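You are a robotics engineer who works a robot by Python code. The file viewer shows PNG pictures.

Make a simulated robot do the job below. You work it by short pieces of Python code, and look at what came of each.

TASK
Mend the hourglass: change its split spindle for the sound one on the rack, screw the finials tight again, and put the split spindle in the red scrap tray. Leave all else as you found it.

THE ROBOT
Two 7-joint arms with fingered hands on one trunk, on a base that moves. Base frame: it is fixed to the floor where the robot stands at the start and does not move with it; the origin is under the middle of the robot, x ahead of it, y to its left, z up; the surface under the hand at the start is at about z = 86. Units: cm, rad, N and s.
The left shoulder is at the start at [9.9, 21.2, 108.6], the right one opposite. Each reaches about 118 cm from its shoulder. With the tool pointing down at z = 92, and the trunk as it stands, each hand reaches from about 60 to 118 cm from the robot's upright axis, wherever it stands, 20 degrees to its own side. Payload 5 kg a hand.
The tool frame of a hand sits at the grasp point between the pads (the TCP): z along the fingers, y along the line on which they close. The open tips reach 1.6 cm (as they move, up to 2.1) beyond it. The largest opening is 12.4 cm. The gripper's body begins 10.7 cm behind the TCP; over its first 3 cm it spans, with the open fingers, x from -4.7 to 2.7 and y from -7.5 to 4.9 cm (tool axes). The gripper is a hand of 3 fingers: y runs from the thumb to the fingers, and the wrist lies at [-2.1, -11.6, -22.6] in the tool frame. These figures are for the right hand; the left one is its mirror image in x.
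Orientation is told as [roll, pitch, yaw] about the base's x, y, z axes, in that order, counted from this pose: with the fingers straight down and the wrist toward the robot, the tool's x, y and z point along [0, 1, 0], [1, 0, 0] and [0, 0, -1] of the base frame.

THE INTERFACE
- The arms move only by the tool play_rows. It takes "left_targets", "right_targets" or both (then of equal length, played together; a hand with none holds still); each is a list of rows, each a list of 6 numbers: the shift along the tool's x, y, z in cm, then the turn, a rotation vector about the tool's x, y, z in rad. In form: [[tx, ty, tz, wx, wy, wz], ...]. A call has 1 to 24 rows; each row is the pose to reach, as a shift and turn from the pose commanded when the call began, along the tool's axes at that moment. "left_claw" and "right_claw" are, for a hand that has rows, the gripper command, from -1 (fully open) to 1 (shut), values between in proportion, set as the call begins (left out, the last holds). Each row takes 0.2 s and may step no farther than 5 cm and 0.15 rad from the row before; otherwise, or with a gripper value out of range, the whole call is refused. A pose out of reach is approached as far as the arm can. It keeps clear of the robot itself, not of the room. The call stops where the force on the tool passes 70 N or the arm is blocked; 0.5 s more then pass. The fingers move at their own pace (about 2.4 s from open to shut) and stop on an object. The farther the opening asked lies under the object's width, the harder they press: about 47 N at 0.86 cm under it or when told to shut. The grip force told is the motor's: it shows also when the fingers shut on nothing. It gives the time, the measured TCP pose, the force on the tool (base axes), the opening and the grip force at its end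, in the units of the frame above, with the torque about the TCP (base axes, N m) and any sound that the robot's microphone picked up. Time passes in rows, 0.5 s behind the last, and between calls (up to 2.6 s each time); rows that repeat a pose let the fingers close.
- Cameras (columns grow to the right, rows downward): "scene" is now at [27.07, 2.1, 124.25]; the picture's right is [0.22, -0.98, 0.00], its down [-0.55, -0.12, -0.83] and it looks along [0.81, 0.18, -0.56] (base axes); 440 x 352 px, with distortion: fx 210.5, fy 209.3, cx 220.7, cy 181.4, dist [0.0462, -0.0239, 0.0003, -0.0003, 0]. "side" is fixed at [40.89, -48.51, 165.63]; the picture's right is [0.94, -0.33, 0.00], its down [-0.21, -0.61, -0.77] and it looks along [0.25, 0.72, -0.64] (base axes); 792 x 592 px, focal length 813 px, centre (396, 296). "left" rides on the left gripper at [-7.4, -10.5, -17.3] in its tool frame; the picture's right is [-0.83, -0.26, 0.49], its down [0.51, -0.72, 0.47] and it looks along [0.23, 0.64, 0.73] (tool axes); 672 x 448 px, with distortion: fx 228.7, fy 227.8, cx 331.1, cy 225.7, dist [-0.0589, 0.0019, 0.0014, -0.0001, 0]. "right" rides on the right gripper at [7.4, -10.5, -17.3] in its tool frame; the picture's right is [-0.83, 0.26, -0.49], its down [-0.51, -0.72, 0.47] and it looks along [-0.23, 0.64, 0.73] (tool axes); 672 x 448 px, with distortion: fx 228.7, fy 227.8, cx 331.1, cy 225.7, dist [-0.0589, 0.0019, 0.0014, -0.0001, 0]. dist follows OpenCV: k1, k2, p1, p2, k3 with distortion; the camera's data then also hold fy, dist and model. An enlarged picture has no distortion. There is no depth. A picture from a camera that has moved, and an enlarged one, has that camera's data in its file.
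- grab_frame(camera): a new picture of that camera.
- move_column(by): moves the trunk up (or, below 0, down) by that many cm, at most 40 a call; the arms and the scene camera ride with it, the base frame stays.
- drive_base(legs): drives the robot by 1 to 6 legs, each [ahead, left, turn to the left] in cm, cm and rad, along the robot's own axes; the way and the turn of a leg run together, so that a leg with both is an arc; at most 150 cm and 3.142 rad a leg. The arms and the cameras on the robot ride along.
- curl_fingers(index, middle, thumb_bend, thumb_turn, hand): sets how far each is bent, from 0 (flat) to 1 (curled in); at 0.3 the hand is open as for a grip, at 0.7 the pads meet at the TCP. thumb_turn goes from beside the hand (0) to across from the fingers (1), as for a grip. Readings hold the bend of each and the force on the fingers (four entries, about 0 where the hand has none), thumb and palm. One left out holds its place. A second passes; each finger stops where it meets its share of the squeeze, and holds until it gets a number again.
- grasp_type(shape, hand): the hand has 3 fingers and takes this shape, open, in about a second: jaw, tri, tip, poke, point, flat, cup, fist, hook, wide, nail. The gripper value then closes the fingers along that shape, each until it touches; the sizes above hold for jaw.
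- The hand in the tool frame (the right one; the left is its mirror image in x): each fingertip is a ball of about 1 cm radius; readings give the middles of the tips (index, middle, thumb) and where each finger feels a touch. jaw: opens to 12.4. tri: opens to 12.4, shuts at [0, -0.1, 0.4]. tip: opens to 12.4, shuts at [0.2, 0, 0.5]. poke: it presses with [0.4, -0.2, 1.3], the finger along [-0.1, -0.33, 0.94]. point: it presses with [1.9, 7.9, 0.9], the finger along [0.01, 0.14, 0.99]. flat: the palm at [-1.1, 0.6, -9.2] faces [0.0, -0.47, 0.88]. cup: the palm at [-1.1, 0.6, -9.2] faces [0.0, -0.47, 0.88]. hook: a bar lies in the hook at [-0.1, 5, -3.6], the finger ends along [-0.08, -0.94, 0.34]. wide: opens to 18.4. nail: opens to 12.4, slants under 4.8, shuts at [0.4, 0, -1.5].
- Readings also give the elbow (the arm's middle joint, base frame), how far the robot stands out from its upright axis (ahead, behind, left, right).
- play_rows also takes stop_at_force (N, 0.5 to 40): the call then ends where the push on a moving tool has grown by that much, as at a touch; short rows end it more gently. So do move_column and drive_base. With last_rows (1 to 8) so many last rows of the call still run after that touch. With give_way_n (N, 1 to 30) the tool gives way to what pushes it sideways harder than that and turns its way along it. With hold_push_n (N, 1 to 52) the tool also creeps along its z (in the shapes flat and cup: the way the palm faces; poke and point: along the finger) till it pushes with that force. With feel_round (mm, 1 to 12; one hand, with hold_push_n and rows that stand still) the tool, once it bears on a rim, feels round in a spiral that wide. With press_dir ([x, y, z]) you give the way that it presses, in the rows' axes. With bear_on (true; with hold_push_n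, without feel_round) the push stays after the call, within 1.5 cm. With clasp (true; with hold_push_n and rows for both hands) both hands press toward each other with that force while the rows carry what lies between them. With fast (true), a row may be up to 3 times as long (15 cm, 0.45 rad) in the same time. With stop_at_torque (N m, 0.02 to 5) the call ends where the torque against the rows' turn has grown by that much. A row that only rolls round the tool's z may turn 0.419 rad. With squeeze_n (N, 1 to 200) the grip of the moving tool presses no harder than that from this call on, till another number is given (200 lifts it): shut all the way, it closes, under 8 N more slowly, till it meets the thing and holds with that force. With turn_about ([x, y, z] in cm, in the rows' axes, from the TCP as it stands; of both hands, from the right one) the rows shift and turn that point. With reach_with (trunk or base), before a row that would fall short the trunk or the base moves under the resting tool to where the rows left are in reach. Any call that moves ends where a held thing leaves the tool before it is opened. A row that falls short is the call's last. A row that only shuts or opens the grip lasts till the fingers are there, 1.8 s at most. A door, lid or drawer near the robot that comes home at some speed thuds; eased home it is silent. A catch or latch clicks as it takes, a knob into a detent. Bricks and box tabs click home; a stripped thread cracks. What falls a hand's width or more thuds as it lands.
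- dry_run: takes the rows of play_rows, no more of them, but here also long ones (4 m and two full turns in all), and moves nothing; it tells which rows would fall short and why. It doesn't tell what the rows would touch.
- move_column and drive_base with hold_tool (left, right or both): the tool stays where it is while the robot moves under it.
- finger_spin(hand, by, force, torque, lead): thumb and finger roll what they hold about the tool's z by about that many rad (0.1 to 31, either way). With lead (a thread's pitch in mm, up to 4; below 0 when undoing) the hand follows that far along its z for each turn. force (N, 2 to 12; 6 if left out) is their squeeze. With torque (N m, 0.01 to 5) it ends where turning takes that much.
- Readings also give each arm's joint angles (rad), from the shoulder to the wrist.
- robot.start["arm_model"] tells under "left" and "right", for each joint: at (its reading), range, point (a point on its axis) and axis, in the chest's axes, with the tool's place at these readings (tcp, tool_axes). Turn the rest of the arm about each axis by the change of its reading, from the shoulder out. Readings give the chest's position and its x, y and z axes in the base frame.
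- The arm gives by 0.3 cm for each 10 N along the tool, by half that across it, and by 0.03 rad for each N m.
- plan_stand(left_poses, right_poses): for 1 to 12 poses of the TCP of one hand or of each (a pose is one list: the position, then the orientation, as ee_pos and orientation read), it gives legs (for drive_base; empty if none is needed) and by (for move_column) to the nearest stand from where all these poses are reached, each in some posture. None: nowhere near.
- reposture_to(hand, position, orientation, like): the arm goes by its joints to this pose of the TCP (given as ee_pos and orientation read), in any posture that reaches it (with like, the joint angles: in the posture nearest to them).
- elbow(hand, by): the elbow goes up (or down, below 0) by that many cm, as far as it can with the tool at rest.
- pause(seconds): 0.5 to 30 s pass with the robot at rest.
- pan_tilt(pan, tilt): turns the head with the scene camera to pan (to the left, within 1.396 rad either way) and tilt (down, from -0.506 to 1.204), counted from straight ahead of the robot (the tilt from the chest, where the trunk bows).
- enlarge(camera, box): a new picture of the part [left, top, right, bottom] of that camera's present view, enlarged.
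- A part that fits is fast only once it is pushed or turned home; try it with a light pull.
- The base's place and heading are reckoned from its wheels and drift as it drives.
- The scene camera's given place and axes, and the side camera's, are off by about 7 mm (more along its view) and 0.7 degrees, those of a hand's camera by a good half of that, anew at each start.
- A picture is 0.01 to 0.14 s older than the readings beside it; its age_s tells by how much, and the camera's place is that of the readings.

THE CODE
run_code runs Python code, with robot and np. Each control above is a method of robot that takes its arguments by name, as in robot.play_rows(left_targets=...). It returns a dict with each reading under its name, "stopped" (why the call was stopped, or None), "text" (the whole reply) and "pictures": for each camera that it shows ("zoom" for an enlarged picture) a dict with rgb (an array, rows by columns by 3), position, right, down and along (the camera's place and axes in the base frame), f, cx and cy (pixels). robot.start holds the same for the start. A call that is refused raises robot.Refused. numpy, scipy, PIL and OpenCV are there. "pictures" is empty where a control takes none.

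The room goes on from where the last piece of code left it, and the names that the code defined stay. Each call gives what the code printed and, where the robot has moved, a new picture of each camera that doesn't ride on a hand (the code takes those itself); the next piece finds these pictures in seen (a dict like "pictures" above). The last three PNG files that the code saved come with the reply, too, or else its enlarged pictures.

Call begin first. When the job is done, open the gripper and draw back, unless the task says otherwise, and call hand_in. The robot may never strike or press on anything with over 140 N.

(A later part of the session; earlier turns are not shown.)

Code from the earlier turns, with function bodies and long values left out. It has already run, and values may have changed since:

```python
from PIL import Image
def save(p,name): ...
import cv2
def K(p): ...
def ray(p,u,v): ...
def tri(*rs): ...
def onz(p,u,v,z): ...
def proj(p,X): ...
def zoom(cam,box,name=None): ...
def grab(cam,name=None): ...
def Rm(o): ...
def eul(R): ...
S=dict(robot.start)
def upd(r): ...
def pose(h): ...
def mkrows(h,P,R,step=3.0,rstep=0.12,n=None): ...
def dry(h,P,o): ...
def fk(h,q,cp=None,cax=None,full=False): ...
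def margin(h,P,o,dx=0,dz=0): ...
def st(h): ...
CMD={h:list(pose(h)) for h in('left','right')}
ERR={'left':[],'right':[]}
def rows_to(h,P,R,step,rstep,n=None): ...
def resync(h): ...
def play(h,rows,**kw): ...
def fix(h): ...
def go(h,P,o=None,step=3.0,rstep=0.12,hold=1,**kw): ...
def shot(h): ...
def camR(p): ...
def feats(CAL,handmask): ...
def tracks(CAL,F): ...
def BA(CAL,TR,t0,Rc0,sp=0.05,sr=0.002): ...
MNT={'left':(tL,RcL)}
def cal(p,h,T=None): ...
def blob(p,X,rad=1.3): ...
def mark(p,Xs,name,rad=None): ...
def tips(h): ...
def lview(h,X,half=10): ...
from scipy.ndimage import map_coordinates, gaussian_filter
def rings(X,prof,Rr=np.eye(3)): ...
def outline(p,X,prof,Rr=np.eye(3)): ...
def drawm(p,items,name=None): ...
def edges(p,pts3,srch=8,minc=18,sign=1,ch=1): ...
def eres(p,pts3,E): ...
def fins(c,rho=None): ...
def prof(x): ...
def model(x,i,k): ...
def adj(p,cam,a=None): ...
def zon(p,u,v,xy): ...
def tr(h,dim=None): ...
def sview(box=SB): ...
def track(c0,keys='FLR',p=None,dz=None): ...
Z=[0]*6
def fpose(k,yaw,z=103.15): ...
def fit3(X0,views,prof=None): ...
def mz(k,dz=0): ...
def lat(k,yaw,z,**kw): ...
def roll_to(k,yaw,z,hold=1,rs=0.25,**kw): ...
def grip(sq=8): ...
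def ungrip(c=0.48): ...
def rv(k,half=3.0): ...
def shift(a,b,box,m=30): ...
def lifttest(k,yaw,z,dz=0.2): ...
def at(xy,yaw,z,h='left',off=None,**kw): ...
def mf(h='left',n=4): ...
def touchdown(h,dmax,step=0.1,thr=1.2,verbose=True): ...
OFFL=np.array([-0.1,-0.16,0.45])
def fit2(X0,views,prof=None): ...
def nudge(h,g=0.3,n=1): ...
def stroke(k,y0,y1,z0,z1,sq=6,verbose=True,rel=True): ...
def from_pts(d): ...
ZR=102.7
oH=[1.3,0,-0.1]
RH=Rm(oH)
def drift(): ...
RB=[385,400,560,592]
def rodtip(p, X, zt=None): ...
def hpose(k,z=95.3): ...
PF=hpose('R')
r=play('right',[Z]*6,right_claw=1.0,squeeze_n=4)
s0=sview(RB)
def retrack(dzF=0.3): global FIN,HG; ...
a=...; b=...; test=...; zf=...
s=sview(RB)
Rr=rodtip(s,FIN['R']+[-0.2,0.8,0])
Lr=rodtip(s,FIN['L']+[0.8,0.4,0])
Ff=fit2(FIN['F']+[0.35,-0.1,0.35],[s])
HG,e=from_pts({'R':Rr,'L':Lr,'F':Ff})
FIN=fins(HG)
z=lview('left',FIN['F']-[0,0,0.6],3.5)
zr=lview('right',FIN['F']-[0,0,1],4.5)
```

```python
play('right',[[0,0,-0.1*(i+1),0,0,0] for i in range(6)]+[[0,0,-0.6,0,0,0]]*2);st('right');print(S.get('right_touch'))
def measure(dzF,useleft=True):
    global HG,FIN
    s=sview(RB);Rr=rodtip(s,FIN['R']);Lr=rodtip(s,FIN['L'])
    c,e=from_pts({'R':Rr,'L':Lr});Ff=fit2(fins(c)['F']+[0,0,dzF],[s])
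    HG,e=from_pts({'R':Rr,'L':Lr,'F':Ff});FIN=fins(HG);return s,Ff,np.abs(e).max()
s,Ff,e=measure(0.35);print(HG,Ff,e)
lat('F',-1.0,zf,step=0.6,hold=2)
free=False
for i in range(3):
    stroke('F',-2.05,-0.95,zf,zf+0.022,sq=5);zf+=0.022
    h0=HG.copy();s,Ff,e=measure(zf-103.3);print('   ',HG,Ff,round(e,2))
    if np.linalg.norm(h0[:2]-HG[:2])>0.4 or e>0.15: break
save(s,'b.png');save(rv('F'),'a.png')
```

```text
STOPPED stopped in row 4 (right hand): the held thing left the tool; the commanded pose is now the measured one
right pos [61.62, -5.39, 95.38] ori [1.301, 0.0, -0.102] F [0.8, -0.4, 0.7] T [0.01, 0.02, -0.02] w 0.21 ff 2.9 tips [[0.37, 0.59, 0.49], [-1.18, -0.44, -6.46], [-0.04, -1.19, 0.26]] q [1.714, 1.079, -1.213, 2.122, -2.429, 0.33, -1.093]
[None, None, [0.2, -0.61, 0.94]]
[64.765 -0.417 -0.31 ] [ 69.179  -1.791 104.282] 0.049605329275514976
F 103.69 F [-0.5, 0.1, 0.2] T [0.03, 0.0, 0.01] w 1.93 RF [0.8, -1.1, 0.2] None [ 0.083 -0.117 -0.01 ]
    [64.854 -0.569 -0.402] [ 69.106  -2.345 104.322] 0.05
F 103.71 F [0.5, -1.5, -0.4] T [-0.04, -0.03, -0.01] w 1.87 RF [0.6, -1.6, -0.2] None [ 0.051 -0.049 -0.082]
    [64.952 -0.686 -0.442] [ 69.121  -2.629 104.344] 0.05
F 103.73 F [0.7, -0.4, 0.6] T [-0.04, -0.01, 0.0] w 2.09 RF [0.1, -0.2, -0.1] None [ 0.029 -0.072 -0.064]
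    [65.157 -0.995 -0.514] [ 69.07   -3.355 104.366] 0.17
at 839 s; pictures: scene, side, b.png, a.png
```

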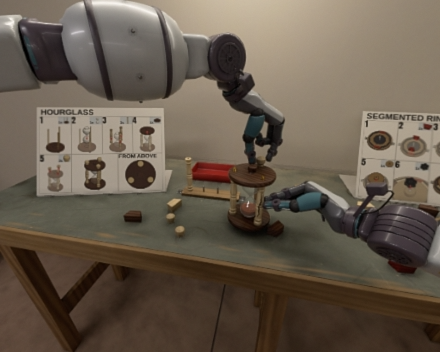

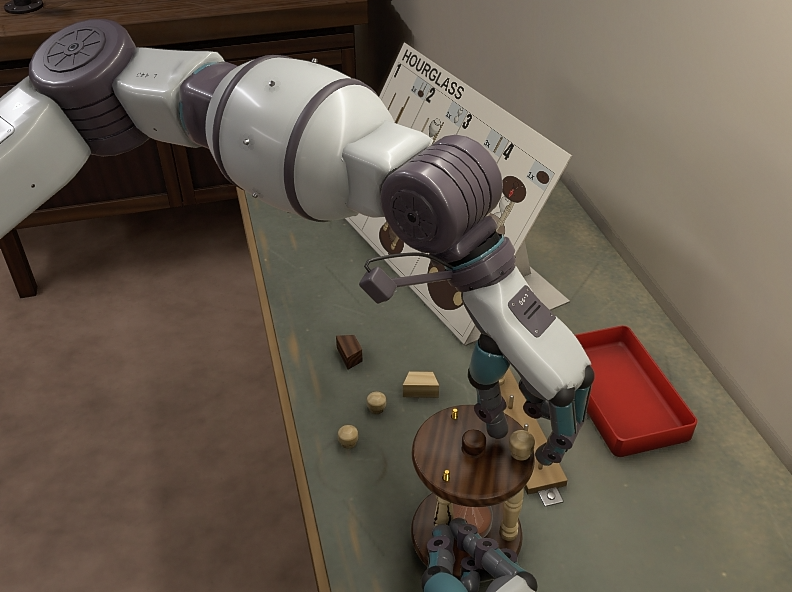

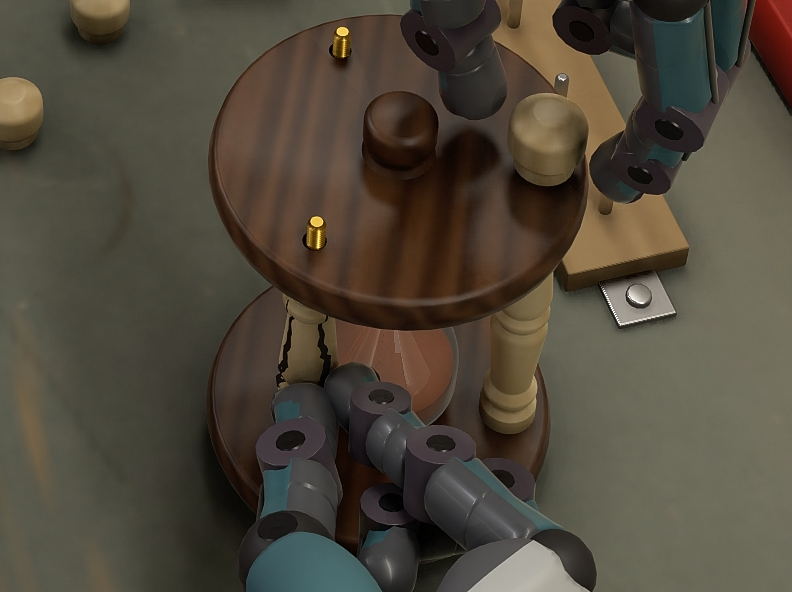

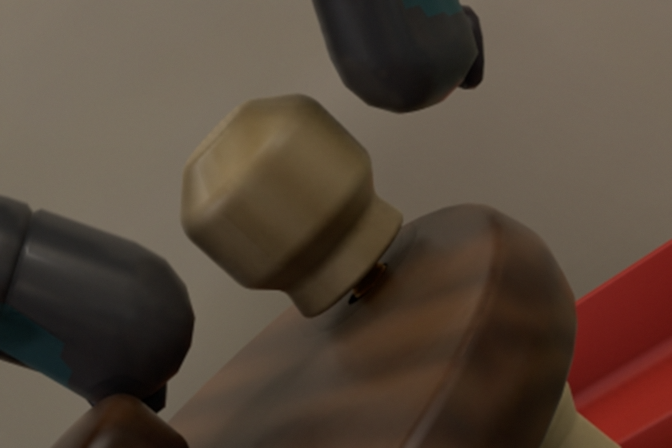

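```python
def rods(lbl=''):
    s=sview(RB);Rr=rodtip(s,FIN['R']);Lr=rodtip(s,FIN['L']);c,e=from_pts({'R':Rr,'L':Lr});print(lbl,c,'F',fins(c)['F'][:2],'hand',(pose('left')[0]+pose('left')[1]@OFFL)[:2],S['left_fingertips'][0],S['left_fingertips'][2],S.get('left_touch'));return c
lat('F',-1.0,zf+2.6,step=0.7,hold=2);nudge('left',0.3)
s,Ff,e=measure(0.42);z=lview('left',FIN['F']-[0,0,0.6],3.5);zr=lview('right',FIN['F']-[0,0,1],4.5);print(HG,Ff,e,fit2(Ff,[z]),fit3(Ff,[s,z,zr]))
rods('up')
lat('F',-1.6,zf+2.6);lat('F',-1.6,zf,step=0.6,hold=2);S['left_touch']=None;rods('down')
roll_to('F',-2.2,zf);rods('wound')
grip(5);rods('gripped')
roll_to('F',-1.7,zf+0.01);rods('half')
roll_to('F',-1.25,zf+0.02);rods('rolled');zf+=0.02
ungrip();rods('open')
save(sview(RB),'a.png')
```

```text
[65.254 -0.879 -0.479] [ 69.359  -2.974 104.352] 0.04740559300118763 [ 69.292  -2.766 104.352] [ 69.413  -2.879 104.231]
up [65.239 -0.915 -0.488] F [69.327 -3.085] hand [69.109 -3.29 ] [-0.06, 2.58, 0.54] [0.02, -2.74, 0.32] [[-0.24, 1.12, 0.5], None, [-0.07, -1.4, 0.33]]
down [65.232 -0.932 -0.487] F [69.322 -3.1  ] hand [69.386 -2.988] [-0.06, 2.58, 0.54] [0.02, -2.74, 0.32] None
wound [65.232 -0.932 -0.487] F [69.322 -3.1  ] hand [69.345 -2.844] [-0.06, 2.58, 0.54] [0.02, -2.74, 0.32] None
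gripped [65.244 -0.946 -0.492] F [69.324 -3.131] hand [69.413 -3.054] [-0.33, 1.74, 0.56] [-0.02, -2.32, 0.32] [[-0.21, 1.05, 0.67], None, [-0.05, -1.4, 0.38]]
half [64.772 -0.775 -0.515] F [68.8   -3.056] hand [69.53  -3.031] [-0.2, 1.58, 0.49] [0.11, -2.27, 0.33] [[-0.5, 0.88, 0.57], None, [-0.28, -1.38, 0.2]]
rolled [64.754 -0.99  -0.586] F [68.609 -3.551] hand [69.466 -2.939] [-0.31, 1.58, 0.48] [-0.1, -2.09, 0.3] [[-0.53, 0.85, 0.51], None, [-0.52, -1.29, 0.3]]
open [65.244 -1.262 -0.602] F [69.059 -3.883] hand [69.446 -2.929] [-0.09, 2.54, 0.51] [0.02, -2.71, 0.28] [[-0.53, 0.85, 0.51], None, [-0.52, -1.29, 0.3]]
at 857 s; pictures: scene, side, a.png
```

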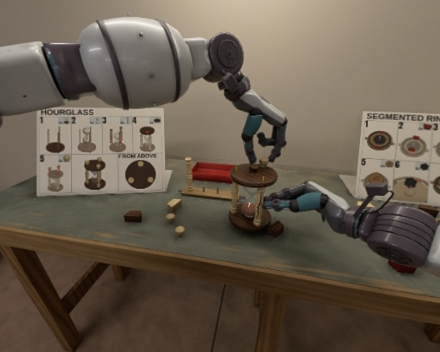

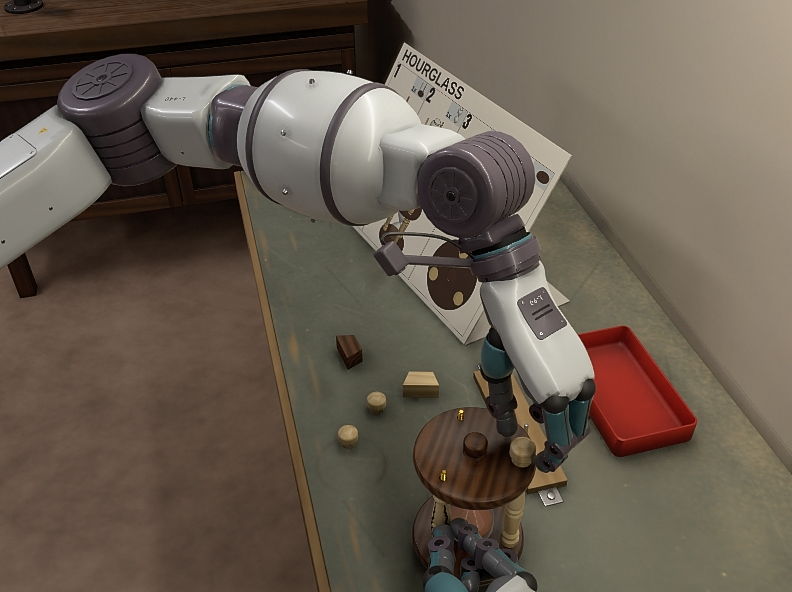

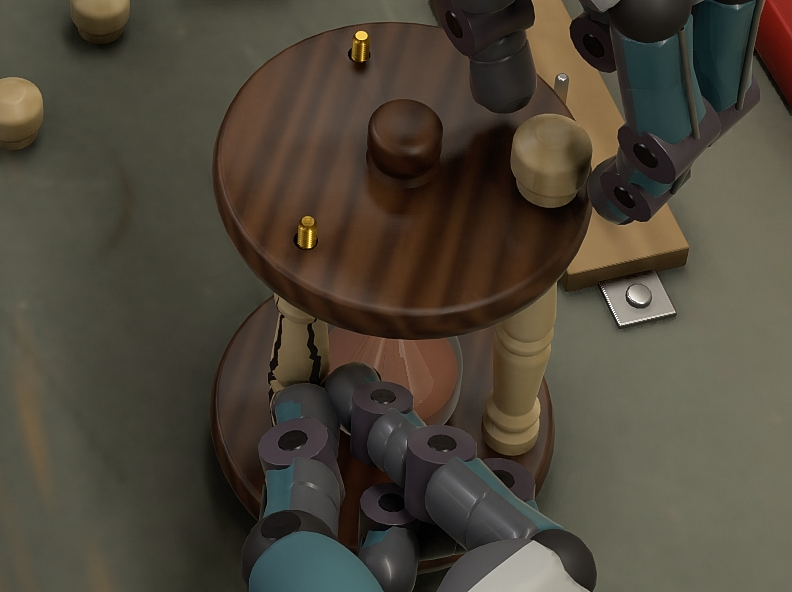

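```python
lat('F',-1.25,zf+3,step=0.7,hold=2);nudge('left',0.3)
resync('right')
play('right',[[0,0,-0.5*(i+1),0,0,0] for i in range(4)]+[[0,0,-3-1.0*i,0,0,0] for i in range(5)],right_claw=0.9)
HG=np.array([65.244,-1.262,-0.602]);FIN=fins(HG)
s,Ff,e=measure(0.33);print(HG,Ff,e)
oH=[1.3,0,0.25];RH=Rm(oH)
def hpose(k,z=95.2): return np.r_[FIN[k][:2],z]-RH@np.array([0.15,-0.18,0.33])
PF=hpose('F')
go('right',CMD['right'][0]+[2,-3,0.5],[1.3,0,0.05],right_claw=0.42,hold=2);nudge('right',0.5)
go('right',PF-RH[:,2]*7,oH,hold=2);print(ERR['right'][-1]);nudge('right',0.5)
go('right',PF-RH[:,2]*5,oH,hold=2);print(ERR['right'][-1]);nudge('right',0.4)
go('right',PF-RH[:,2]*3,oH,hold=2);print(ERR['right'][-1]);nudge('right',0.3);st('right')
z=lview('right',np.r_[FIN['F'][:2],95.3],6)
mark(z,tips('right')+[np.r_[FIN['F'][:2],zz] for zz in (89,92,95.3,98)],'a.png',1.0)
zoom('scene',[215,140,330,240],'b.png');
```

```text
[65.259 -1.224 -0.59 ] [ 69.118  -3.731 104.262] 0.08185798218810092
[ 0.012 -0.024 -0.146 -0.001  0.001 -0.002]
[-0.131 -0.122 -0.101 -0.001  0.001 -0.002]
[-0.054 -0.089 -0.136 -0.     0.001 -0.002]
right pos [70.03, -6.99, 95.81] ori [1.3, 0.001, 0.248] F [0.5, -0.3, -0.4] T [0.0, -0.02, 0.01] w 3.8 ff 0.2 tips [[0.07, 2.89, 0.46], [-1.28, -0.35, -5.72], [-0.06, -2.92, 0.33]] q [1.759, 0.894, -1.138, 1.641, -0.846, 0.567, -2.754]
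at 868 s; pictures: scene, side, a.png, b.png
```

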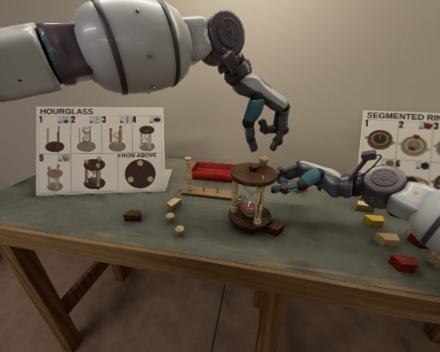

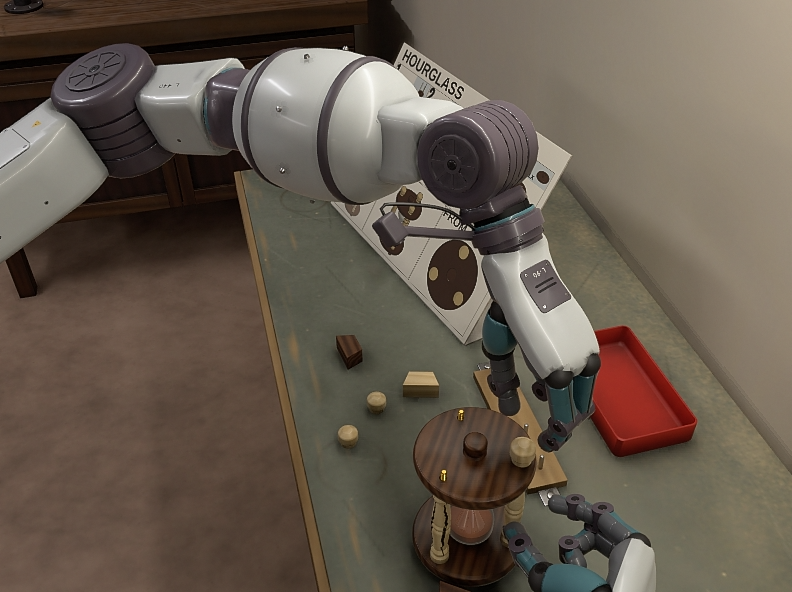

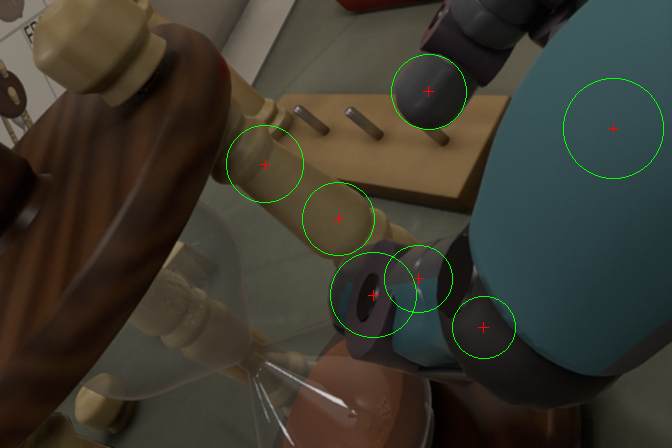

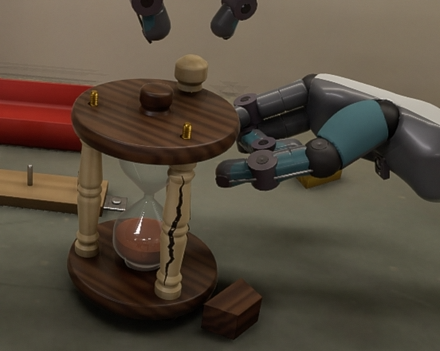

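```python
go('right',PF,step=0.6,hold=2);print(ERR['right'][-1])
r=play('right',[Z]*5,right_claw=1.0,squeeze_n=5)
r=play('right',[Z]*3,right_claw=1.0,squeeze_n=16);go('right',PF-[0,0,0.08],hold=3);st('right');print(r.get('right_touch'))
s,Ff,e=measure(0.38);lat('F',-1.3,zf+2.6,hold=2);nudge('left',0.3)
z=lview('left',FIN['F']-[0,0,0.6],3.5);zr=lview('right',FIN['F']-[0,0,1],4.5);X=fit3(Ff,[s,z,zr]);print(HG,Ff,e,fit2(Ff,[z]),X)
FIN['F'][:2]=X[:2];Ffix=FIN['F'].copy()
zf=103.68
lat('F',-1.3,zf,step=0.6,hold=2)
free=False
for i in range(8):
    r=stroke('F',-2.2,-1.2,zf,zf+0.018,rel=False,sq=9);zf+=0.018;print(r.get('left_touch'),r.get('right_touch'))
    a,b,f=lifttest('F',-1.2,zf,0.2);s1,q1=shift(a,b,(440,200,560,400));s2,q2=shift(a,b,(190,110,330,280))
    print(i,round(zf,2),f,s1,s2,q2)
    if np.linalg.norm(s2-s1)>8: print('free');free=True;break
    roll_to('F',-1.2,zf);ungrip()
    c,e=retrack();print('   ',c,round(e,2),fins(c)['F'])
    if abs(c[2]-HG[2])>0.2 or e>0.15 or np.linalg.norm(fins(c)['F'][:2]-Ffix[:2])>0.4: break
    FIN=fins(c);FIN['F']=Ffix.copy()
Image.fromarray(np.hstack([a['rgb'],b['rgb']])).save('a.png');save(sview(RB),'b.png')
```

```text
[ 0.171  0.2    0.196 -0.001  0.    -0.001]
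right pos [69.54, -3.93, 95.3] ori [1.3, 0.001, 0.248] F [0.0, -0.2, 2.6] T [-0.02, 0.05, -0.01] w 1.04 ff 16.0 tips [[0.31, 1.17, 0.6], [-1.24, -0.29, -7.02], [0.0, -2.23, 0.24]] q [1.785, 0.873, -1.19, 1.669, -0.873, 0.508, -2.717]
[[0.27, 0.34, 0.64], None, [-0.01, -1.38, 0.4]]
[65.236 -1.226 -0.594] [ 69.078  -3.775 104.312] 0.047302761831201856 [ 69.166  -3.681 104.312] [ 69.164  -3.711 104.249]
F 103.7 F [2.6, 1.2, 0.8] T [0.01, 0.0, -0.01] w 1.77 RF [0.4, -0.3, -0.6] None [ 0.015 -0.016  0.052]
[[-0.33, 1.09, 0.51], None, [-0.14, -1.34, 0.28]] [[0.36, 0.48, 0.46], None, [0.02, -1.45, 0.42]]
0 103.7 [0.3, 0.9, -2.1] [-1  1] [-3  1] 0.98
    [65.224 -1.448 -0.571] 0.02 [ 69.119  -3.948 103.932]
F 103.72 F [0.6, 0.1, -0.3] T [0.05, -0.02, -0.01] w 1.74 RF [0.3, -1.0, 0.0] None [-0.105 -0.036  0.004]
[[-0.22, 0.98, 0.46], None, [-0.13, -1.4, 0.4]] [[0.35, 0.49, 0.55], None, [0.02, -1.3, 0.4]]
1 103.72 [-0.3, -0.4, -2.1] [0 1] [-2  0] 1.0
    [65.184 -1.575 -0.531] 0.03 [ 69.175  -3.919 103.932]
F 103.73 F [0.0, -0.4, -0.5] T [-0.02, 0.0, -0.01] w 2.08 RF [1.6, -0.5, -0.4] None [ 0.055  0.074 -0.034]
[[-0.31, 1.2, 0.31], None, [-0.02, -1.46, 0.2]] [[0.37, 0.47, 0.48], None, [0.05, -1.26, 0.37]]
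2 103.73 [-0.5, 1.0, -3.1] [-1  2] [-2  1] 0.99
    [65.055 -1.784 -0.486] 0.0 [ 69.148  -3.946 103.932]
F 103.75 F [1.4, 1.3, 0.4] T [-0.04, 0.03, -0.05] w 2.16 RF [0.5, 0.0, 0.2] None [-0.045 -0.016 -0.092]
[[-0.26, 1.08, 0.37], None, [-0.07, -1.26, 0.33]] [[0.29, 0.58, 0.52], None, [0.03, -1.35, 0.37]]
3 103.75 [-0.5, 0.7, -4.2] [0 2] [-2  1] 0.99
    [64.195 -2.187 -0.475] 0.02 [ 68.311  -4.306 103.932]
at 917 s; pictures: scene, side, a.png, b.png
```

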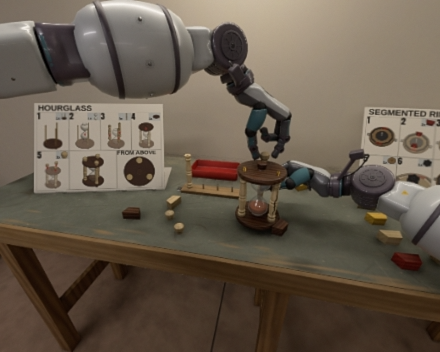

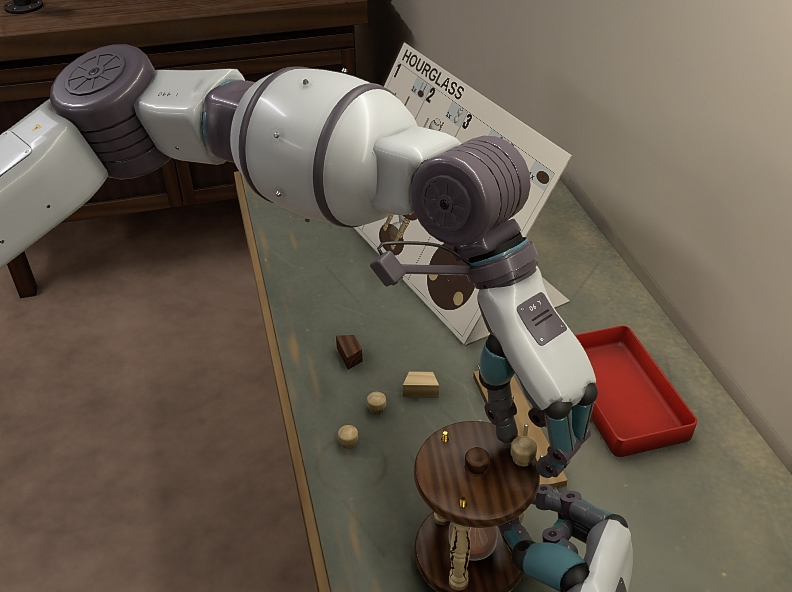

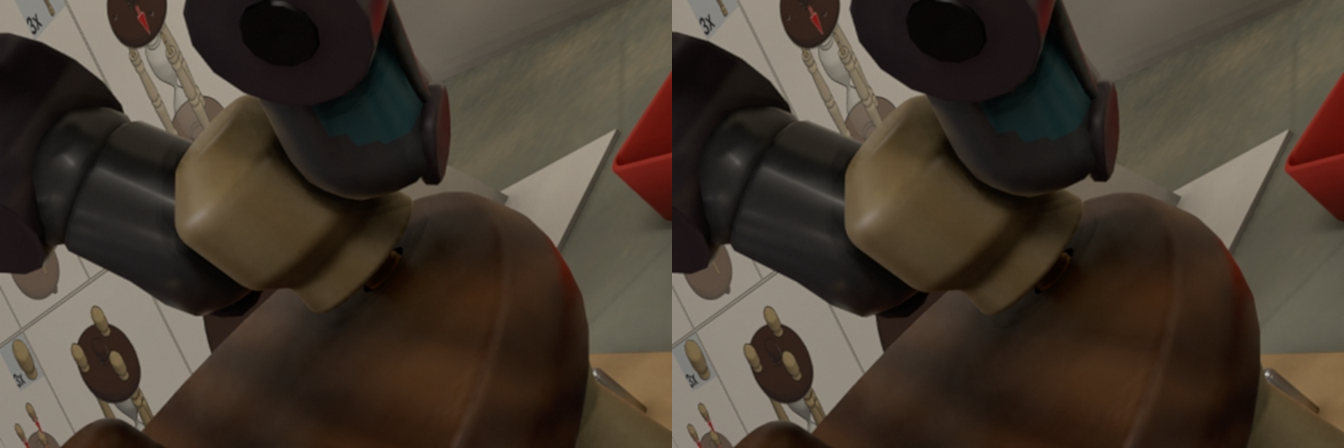

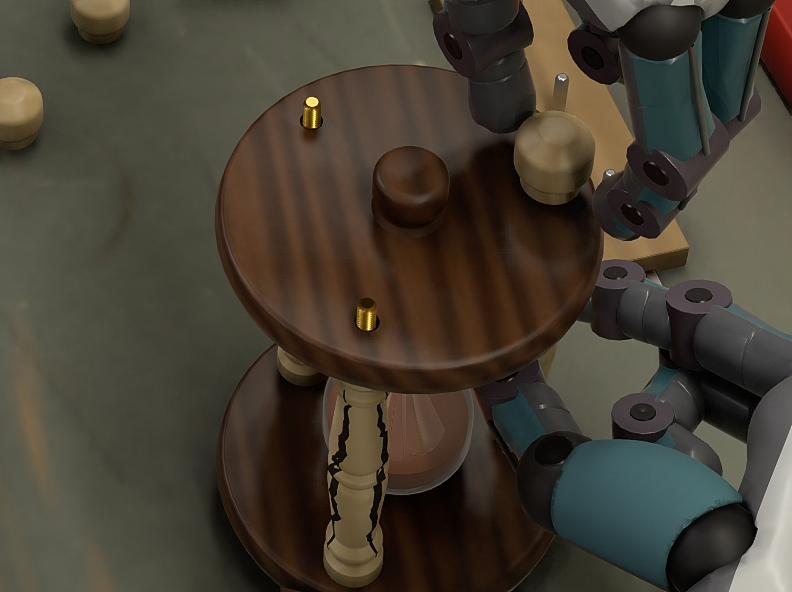

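```python
lat('F',-1.2,zf+3,step=0.7,hold=2);nudge('left',0.3)
s=sview(RB);Rr=onz(s,367,304,ZR);Lr=onz(s,313,101,ZR);HG,e=from_pts({'R':Rr,'L':Lr,'F':Ffix});FIN=fins(HG);print(HG,e)
play('right',[[0,0.1,0,0,0,0]]*4,right_claw=0.6)
play('right',[[0,0.1,-0.5*(i+1),0,0,0] for i in range(5)]+[[0,0.1,-3.5-i,0,0,0] for i in range(7)]);st('right')
s,Ff,e=measure(0.42);print(HG,Ff,e)
go('right',[62,-22,101],[1.2,0,0.1])
# low view: hand off the table's front, camera near table height
for o,P in [([0,-1.4,0.5],[52,-20,92]),([0,-1.2,0.6],[52,-18,90]),([-0.3,-1.3,0.6],[52,-20,95])]:
    R=Rm(o);print(o,'cam',np.array(P)+R@MNT['right'][0],'wrist',np.array(P)+R@[-2.1,-11.6,-22.6],'look',R@MNT['right'][1][:,2],margin('right',np.array(P),o),dry('right',P,o).split('\n')[0])
save(sview([385,420,560,592]),'a.png');zoom('scene',[225,190,305,250],'b.png');
```

```text
[64.626 -3.042 -0.161] [ 0.043  0.046 -0.075  0.026  0.032 -0.072]
right pos [71.92, -13.0, 97.76] ori [1.299, 0.001, 0.248] F [0.6, -1.1, -0.7] T [0.0, 0.0, -0.03] w 2.54 ff 0.0 tips [[0.26, 2.36, 0.45], [-1.25, -0.44, -5.6], [0.01, -2.28, 0.32]] q [1.784, 0.932, -1.079, 1.564, -0.778, 0.693, -2.805]
[64.824 -3.11  -0.156] [ 69.429  -3.784 104.352] 0.05678525783516619
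[0, -1.4, 0.5] cam [ 32.46  -22.437  84.519] wrist [ 31.732 -33.466  84.41 ] look [0.848 0.188 0.496] -0.91 every row is in reach
[0, -1.2, 0.6] cam [ 31.875 -23.008  86.307] wrist [ 32.332 -34.     87.378] look [0.892 0.318 0.32 ] -0.64 every row is in reach
[-0.3, -1.3, 0.6] cam [ 31.937 -19.349  88.613] wrist [ 29.137 -29.98   89.764] look [0.896 0.069 0.438] -556.08 every row is in reach
at 924 s; pictures: scene, side, a.png, b.png
```

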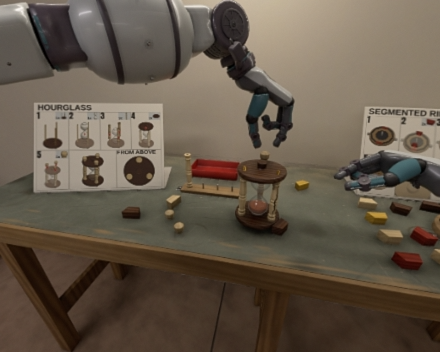

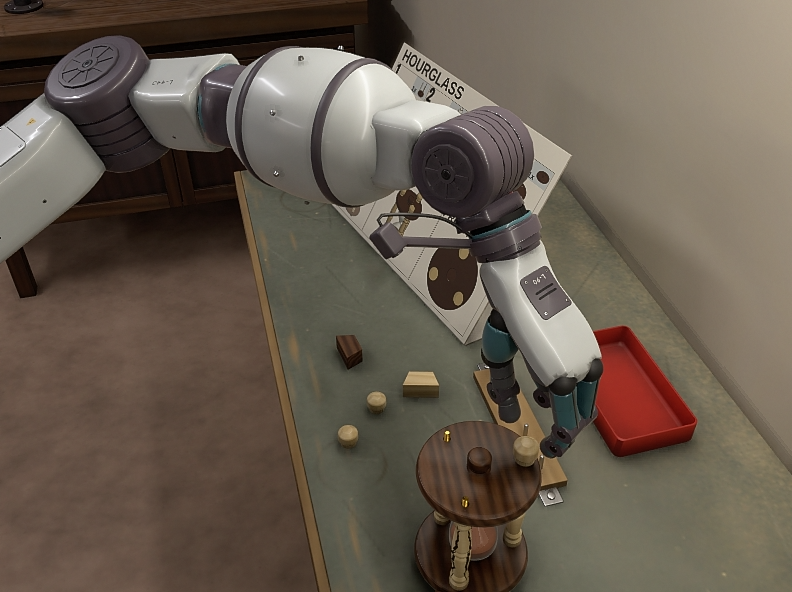

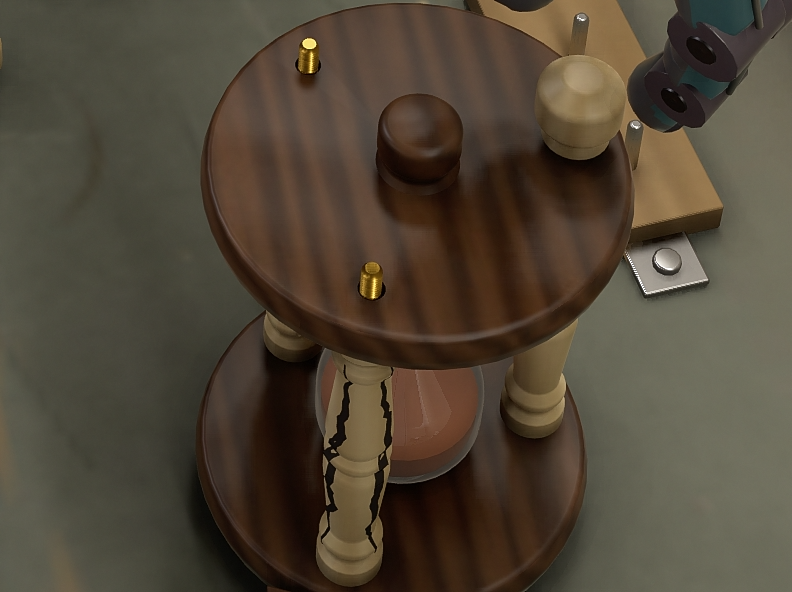

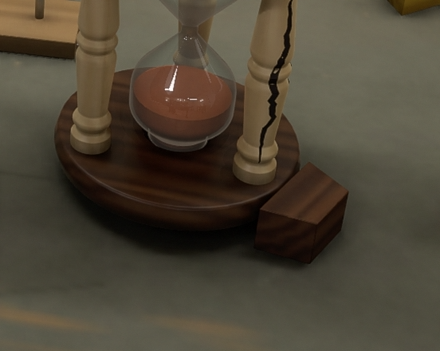

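```python
for o,P in [([0,-0.9,0.4],[46,-18,92]),([0.3,-0.9,0.3],[46,-18,92]),([0,-0.8,0.6],[46,-20,92]),([0.6,-0.8,0.0],[50,-22,93]),([0.0,-1.0,0.9],[55,-22,93])]:
    R=Rm(o);print(o,'cam',np.array(P)+R@MNT['right'][0],'wrist',np.array(P)+R@[-2.1,-11.6,-22.6],'look',R@MNT['right'][1][:,2],margin('right',np.array(P),o),dry('right',P,o).split('\n')[0])
st('right');print(S['right_elbow'])
```

```text
[0, -0.9, 0.4] cam [ 25.076 -18.997  94.216] wrist [ 23.871 -29.636  96.962] look [0.987 0.155 0.035] -0.73 right hand would fall short: row 4 (row 4: joint 4, 5 at its end (1 is at the shoulder); short by 4.7 cm and 0.332 rad; the last pose is in reach with the trunk moved by 10.0 cm; with reach_with the robot looks for a place from which the rows are in reach)
[0.3, -0.9, 0.3] cam [ 25.603 -22.27   95.079] wrist [ 25.985 -33.282  95.949] look [0.959 0.283 0.011] -0.06 right hand would fall short: row 4 (row 4: joint 4, 5 at its end (1 is at the shoulder); short by 2.3 cm and 0.157 rad; the last pose is in reach with the trunk moved by 5.0 cm; with reach_with the robot looks for a place from which the rows are in reach)
[0, -0.8, 0.6] cam [ 25.955 -24.954  96.168] wrist [ 27.135 -35.451  99.424] look [ 0.936  0.347 -0.062] -0.04 right hand would fall short: row 4 (row 4: joint 4 at its end (1 is at the shoulder); short by 1.3 cm and 0.087 rad; the last pose is in reach with the trunk moved by 5.0 cm; with reach_with the robot looks for a place from which the rows are in reach)
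[0.6, -0.8, 0.0] cam [ 29.833 -25.507  97.97 ] wrist [ 29.388 -36.494  96.848] look [ 0.974  0.217 -0.067] 0.03 every row is in reach
[0.0, -1.0, 0.9] cam [ 37.039 -33.003  93.242] wrist [ 40.928 -43.112  95.45 ] look [0.787 0.603 0.132] -0.8 right hand would fall short: row 3, 4 (row 3: joint 7 at its end (1 is at the shoulder); short by 2.4 cm and 0.314 rad; another posture of the arm reaches the last pose; with reach_with the robot looks for a place from which the rows are in reach)
right pos [62.03, -21.82, 101.16] ori [1.207, 0.003, 0.099] F [0.5, -0.6, -0.8] T [0.0, 0.01, -0.01] w 2.54 ff 0.1 tips [[0.26, 2.36, 0.45], [-1.25, -0.44, -5.6], [0.01, -2.28, 0.32]] q [1.803, 1.278, -1.1, 1.894, -0.876, 0.569, -2.611]
[14.38, -66.1, 102.54]
at 924 s; pictures: scene, side
```

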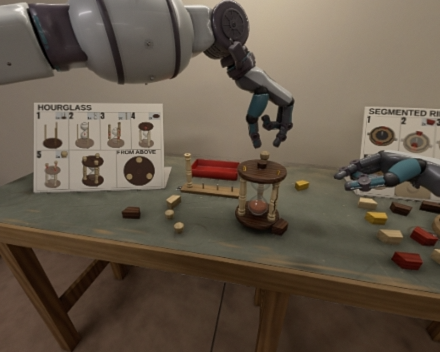

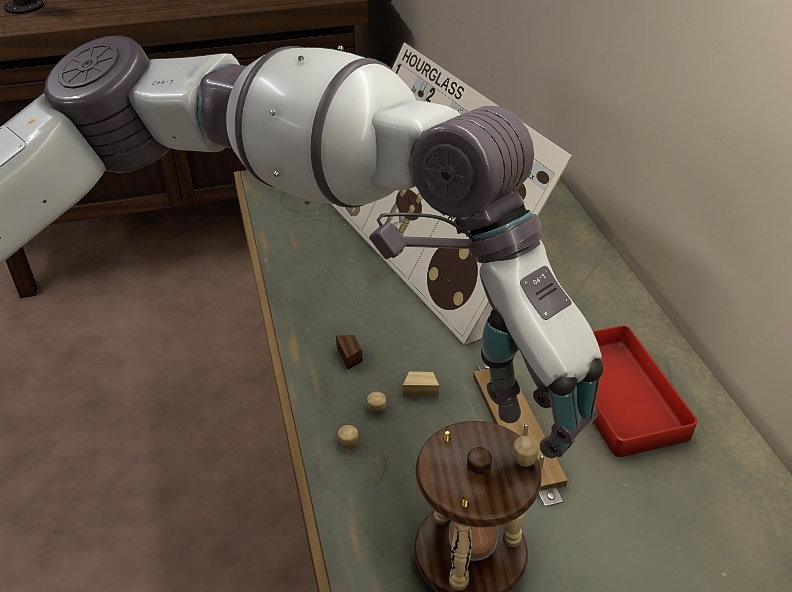

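```python
P=[44,-30,94];o=[1.65,0,0.0]
print(dry('right',P,o),margin('right',np.array(P),o))
go('right',[48,-27,100],[1.4,0,0.05]);st('right')
go('right',P,o,hold=2);st('right');print(ERR['right'][-1])
z=lview('right',np.r_[HG[:2],88],7);save(z,'a.png');print(z['position'])
grab('right','b.png');
```

```text
every row is in reach
right fingertips at the last pose, as now bent (base frame): [[46.5, -29.7, 94.1], [43.8, -35.7, 92.3], [41.9, -29.8, 93.9]] 0.35
right pos [48.27, -27.14, 100.08] ori [1.398, 0.002, 0.049] F [-0.6, 0.6, 0.0] T [-0.01, -0.02, 0.04] w 2.54 ff 0.0 tips [[0.26, 2.36, 0.45], [-1.25, -0.44, -5.6], [0.01, -2.28, 0.32]] q [0.531, 1.045, 0.319, 2.162, -1.091, 0.792, -2.428]
right pos [44.07, -30.11, 94.16] ori [1.648, -0.003, -0.001] F [0.0, 0.2, -0.5] T [-0.02, -0.02, 0.02] w 2.54 ff 0.0 tips [[0.26, 2.36, 0.45], [-1.25, -0.44, -5.6], [0.01, -2.28, 0.32]] q [0.344, 0.74, 0.452, 2.159, -0.99, 0.852, -2.583]
[ 0.07  -0.11   0.16  -0.002 -0.003 -0.001]
[ 33.515 -47.298  99.88 ]
at 929 s; pictures: scene, side, a.png, b.png
```

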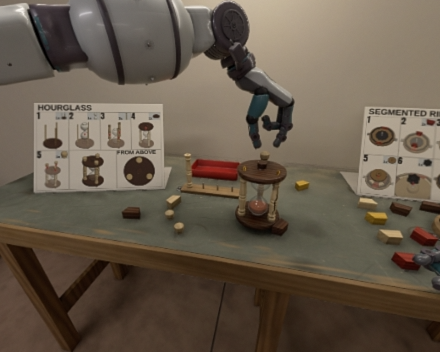

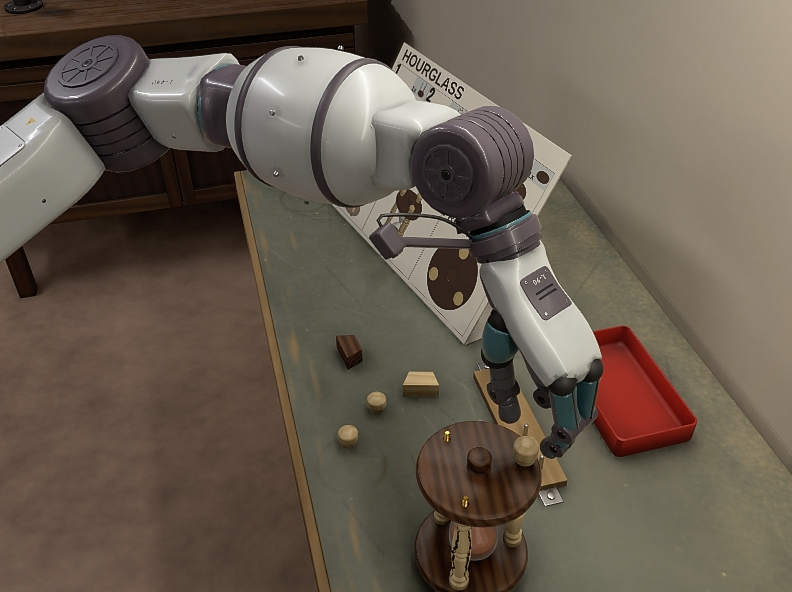

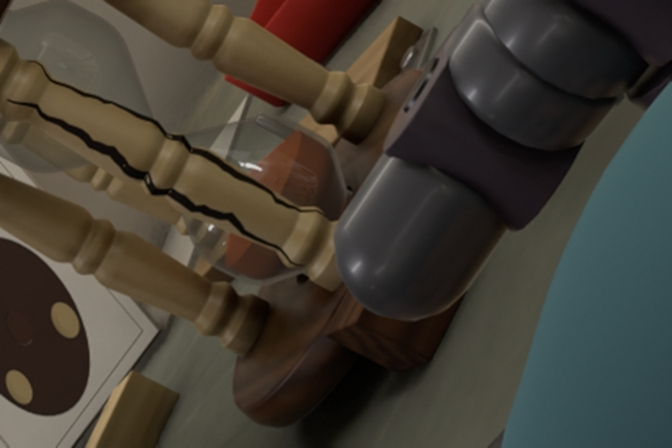

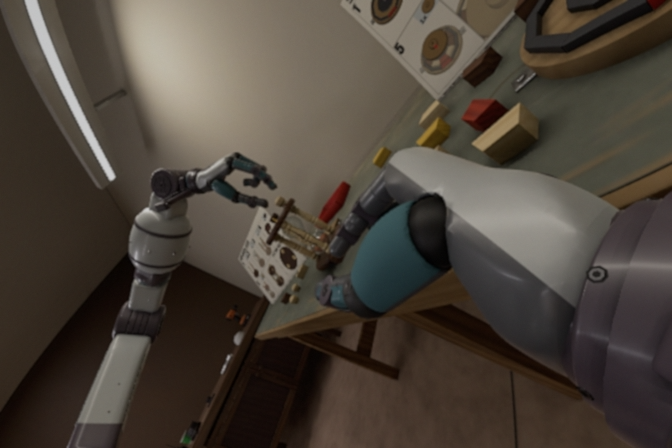

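```python
P=[39,-24,89];o=[1.65,0,0.0]
print(dry('right',P,o),margin('right',np.array(P),o))
go('right',[39,-27,93],o,right_claw=-0.1)
go('right',P,o,hold=2);st('right');print(ERR['right'][-1],S['right_elbow'])
z=lview('right',np.r_[HG[:2],88],7);
def upright(p,gain=1.0):
    c=np.array(p['rgb'].shape[1::-1])/2;o,d=ray(p,*c);X=o+50*d;v=proj(p,X+[0,0,1])-proj(p,X);ang=np.degrees(np.arctan2(v[0],-v[1]))
    im=cv2.warpAffine(p['rgb'],cv2.getRotationMatrix2D(tuple(c),ang,1),p['rgb'].shape[1::-1],flags=cv2.INTER_CUBIC)
    return (255*(im/255.)**(1/gain)).astype('u1')
Image.fromarray(upright(z,1.8)).save('a.png')
```

```text
every row is in reach
right fingertips at the last pose, as now bent (base frame): [[41.4, -23.3, 89.2], [38.7, -29.3, 87.3], [36.8, -23.4, 89.0]] 0.23
right pos [39.1, -23.99, 89.06] ori [1.649, -0.003, -0.001] F [0.0, 0.1, -0.5] T [-0.03, -0.01, 0.0] w 6.5 ff 0.0 tips [[0.0, 4.3, 0.53], [-1.25, -0.44, -5.6], [0.01, -4.49, 0.43]] q [0.213, 0.623, 0.405, 2.285, -1.075, 0.806, -2.648]
[ 0.1    0.01   0.06  -0.001 -0.003 -0.001] [-14.33, -50.25, 71.72]
at 931 s; pictures: scene, side, a.png
```

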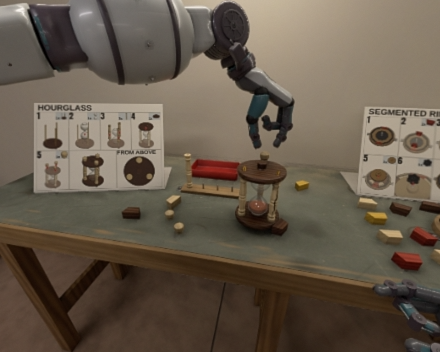

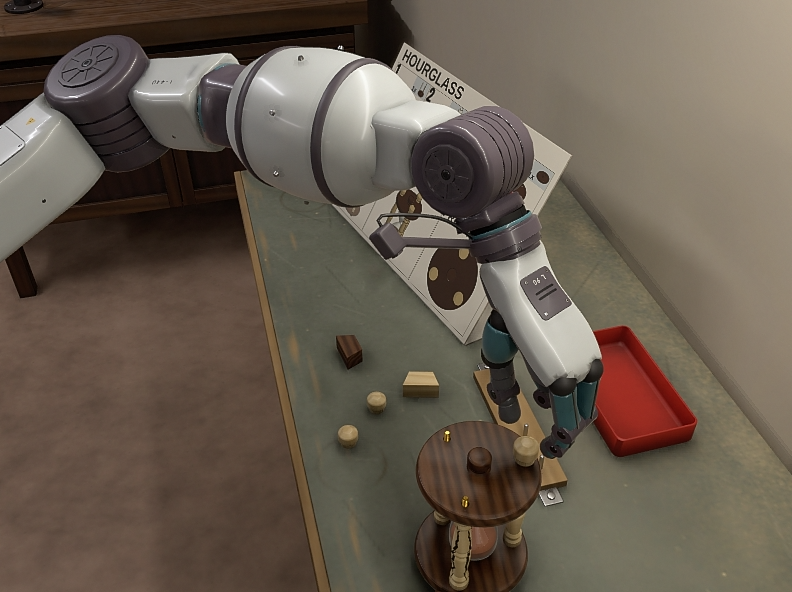

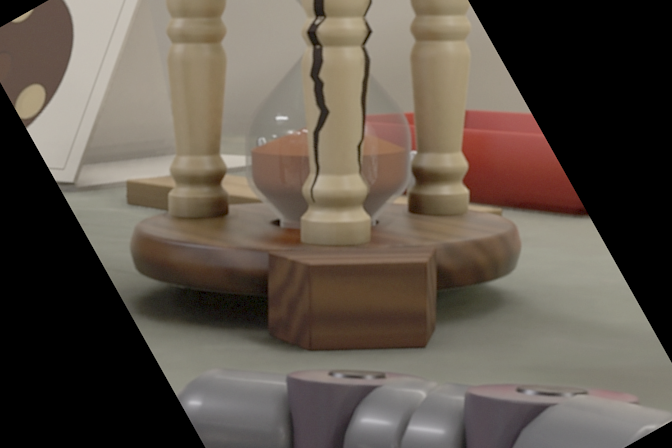

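```python
def avgview(h,X,half,n=4):
    ps=[lview(h,X,half) for _ in range(n)];p=dict(ps[0]);p['rgb']=np.mean([q['rgb'] for q in ps],0).astype('u1');return p
z1=avgview('right',np.r_[HG[:2],87.5],6)
go('right',[37,-6,87],[1.65,0,-0.15],hold=2);st('right');print(ERR['right'][-1])
z2=avgview('right',np.r_[HG[:2],87.5],6)
Image.fromarray(np.hstack([upright(z1,2.6),upright(z2,2.6)])).save('a.png')
```

```text
right pos [37.28, -7.02, 87.26] ori [1.656, -0.004, -0.138] F [0.0, 0.5, 0.1] T [-0.01, 0.02, 0.05] w 6.51 ff 0.0 tips [[0.0, 4.3, 0.53], [-1.25, -0.44, -5.6], [0.01, -4.49, 0.43]] q [0.229, 0.529, -0.03, 2.508, -1.864, 0.449, -2.213]
[ 0.28  -1.02   0.26   0.005 -0.005  0.012]
at 933 s; pictures: scene, side, a.png
```

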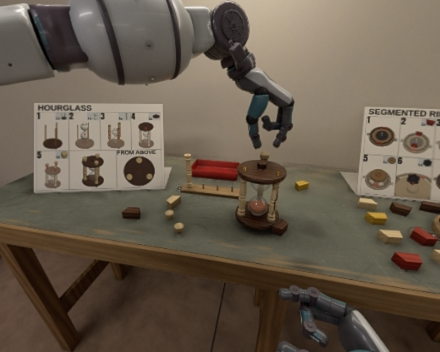

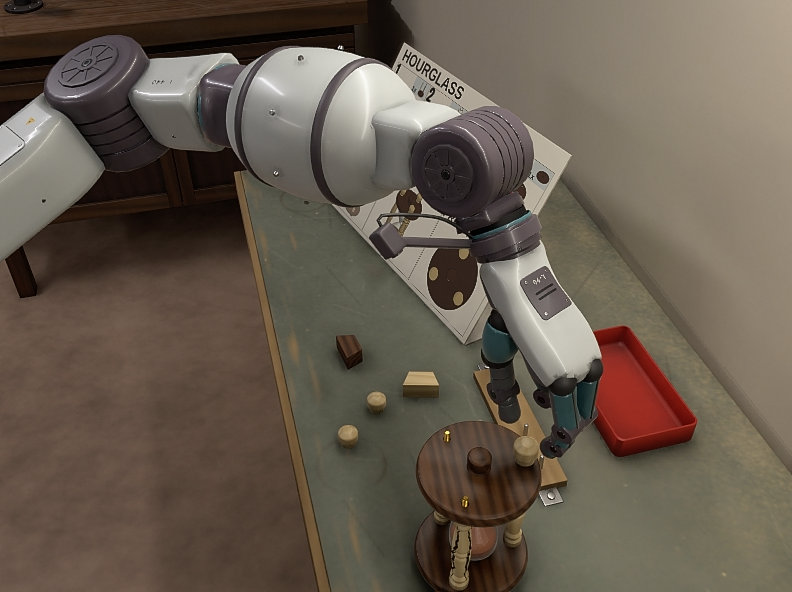

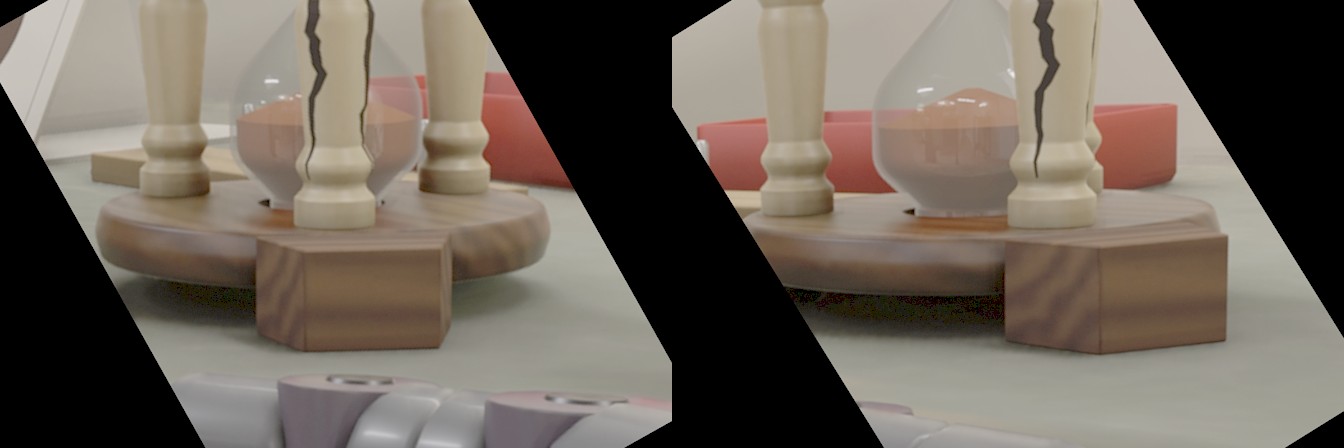

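```python
resync('right')
go('right',[39,-22,94],[1.6,0,0]);go('right',[46,-26,103],[1.35,0,0]);nudge('right',0.5)
go('right',[60,-24,109],[1.1,0,0],hold=2,right_claw=0.5);nudge('right',0.5);st('right');print(S['right_elbow'])
lat('F',-1.2,zf+4)
s,Ff,e=measure(0.42);print(HG,Ff,e)
at(HG[:2],-1.7,107.5,hold=2,left_claw=0.45);nudge('left',0.4);at(HG[:2],-1.73,106.5,hold=2);nudge('left',0.3)
z=lview('left',np.r_[HG[:2],103],4);zr=lview('right',np.r_[HG[:2],103],5)
KP=[(0.7,0),(1.05,-0.12),(1.17,-0.35),(1.17,-0.95)]
KN=np.r_[HG[:2],103.45]
Image.fromarray(np.hstack([drawm(z,[(KN,KP)]),drawm(zr,[(KN,KP)])])).save('a.png');drawm(s,[(KN,KP)],'b.png');
```

```text
right pos [59.82, -23.97, 108.68] ori [1.097, -0.002, 0.001] F [-0.1, -0.4, 0.4] T [0.02, 0.02, -0.05] w 2.87 ff 0.1 tips [[0.1, 2.54, 0.51], [-1.32, -0.54, -5.54], [-0.05, -2.63, 0.35]] q [1.374, 1.115, -0.309, 1.983, -1.422, 0.965, -2.138]
[15.37, -63.77, 93.56]
[64.823 -3.116 -0.153] [ 69.418  -3.778 104.352] 0.0496166308000312
at 941 s; pictures: scene, side, a.png, b.png
```

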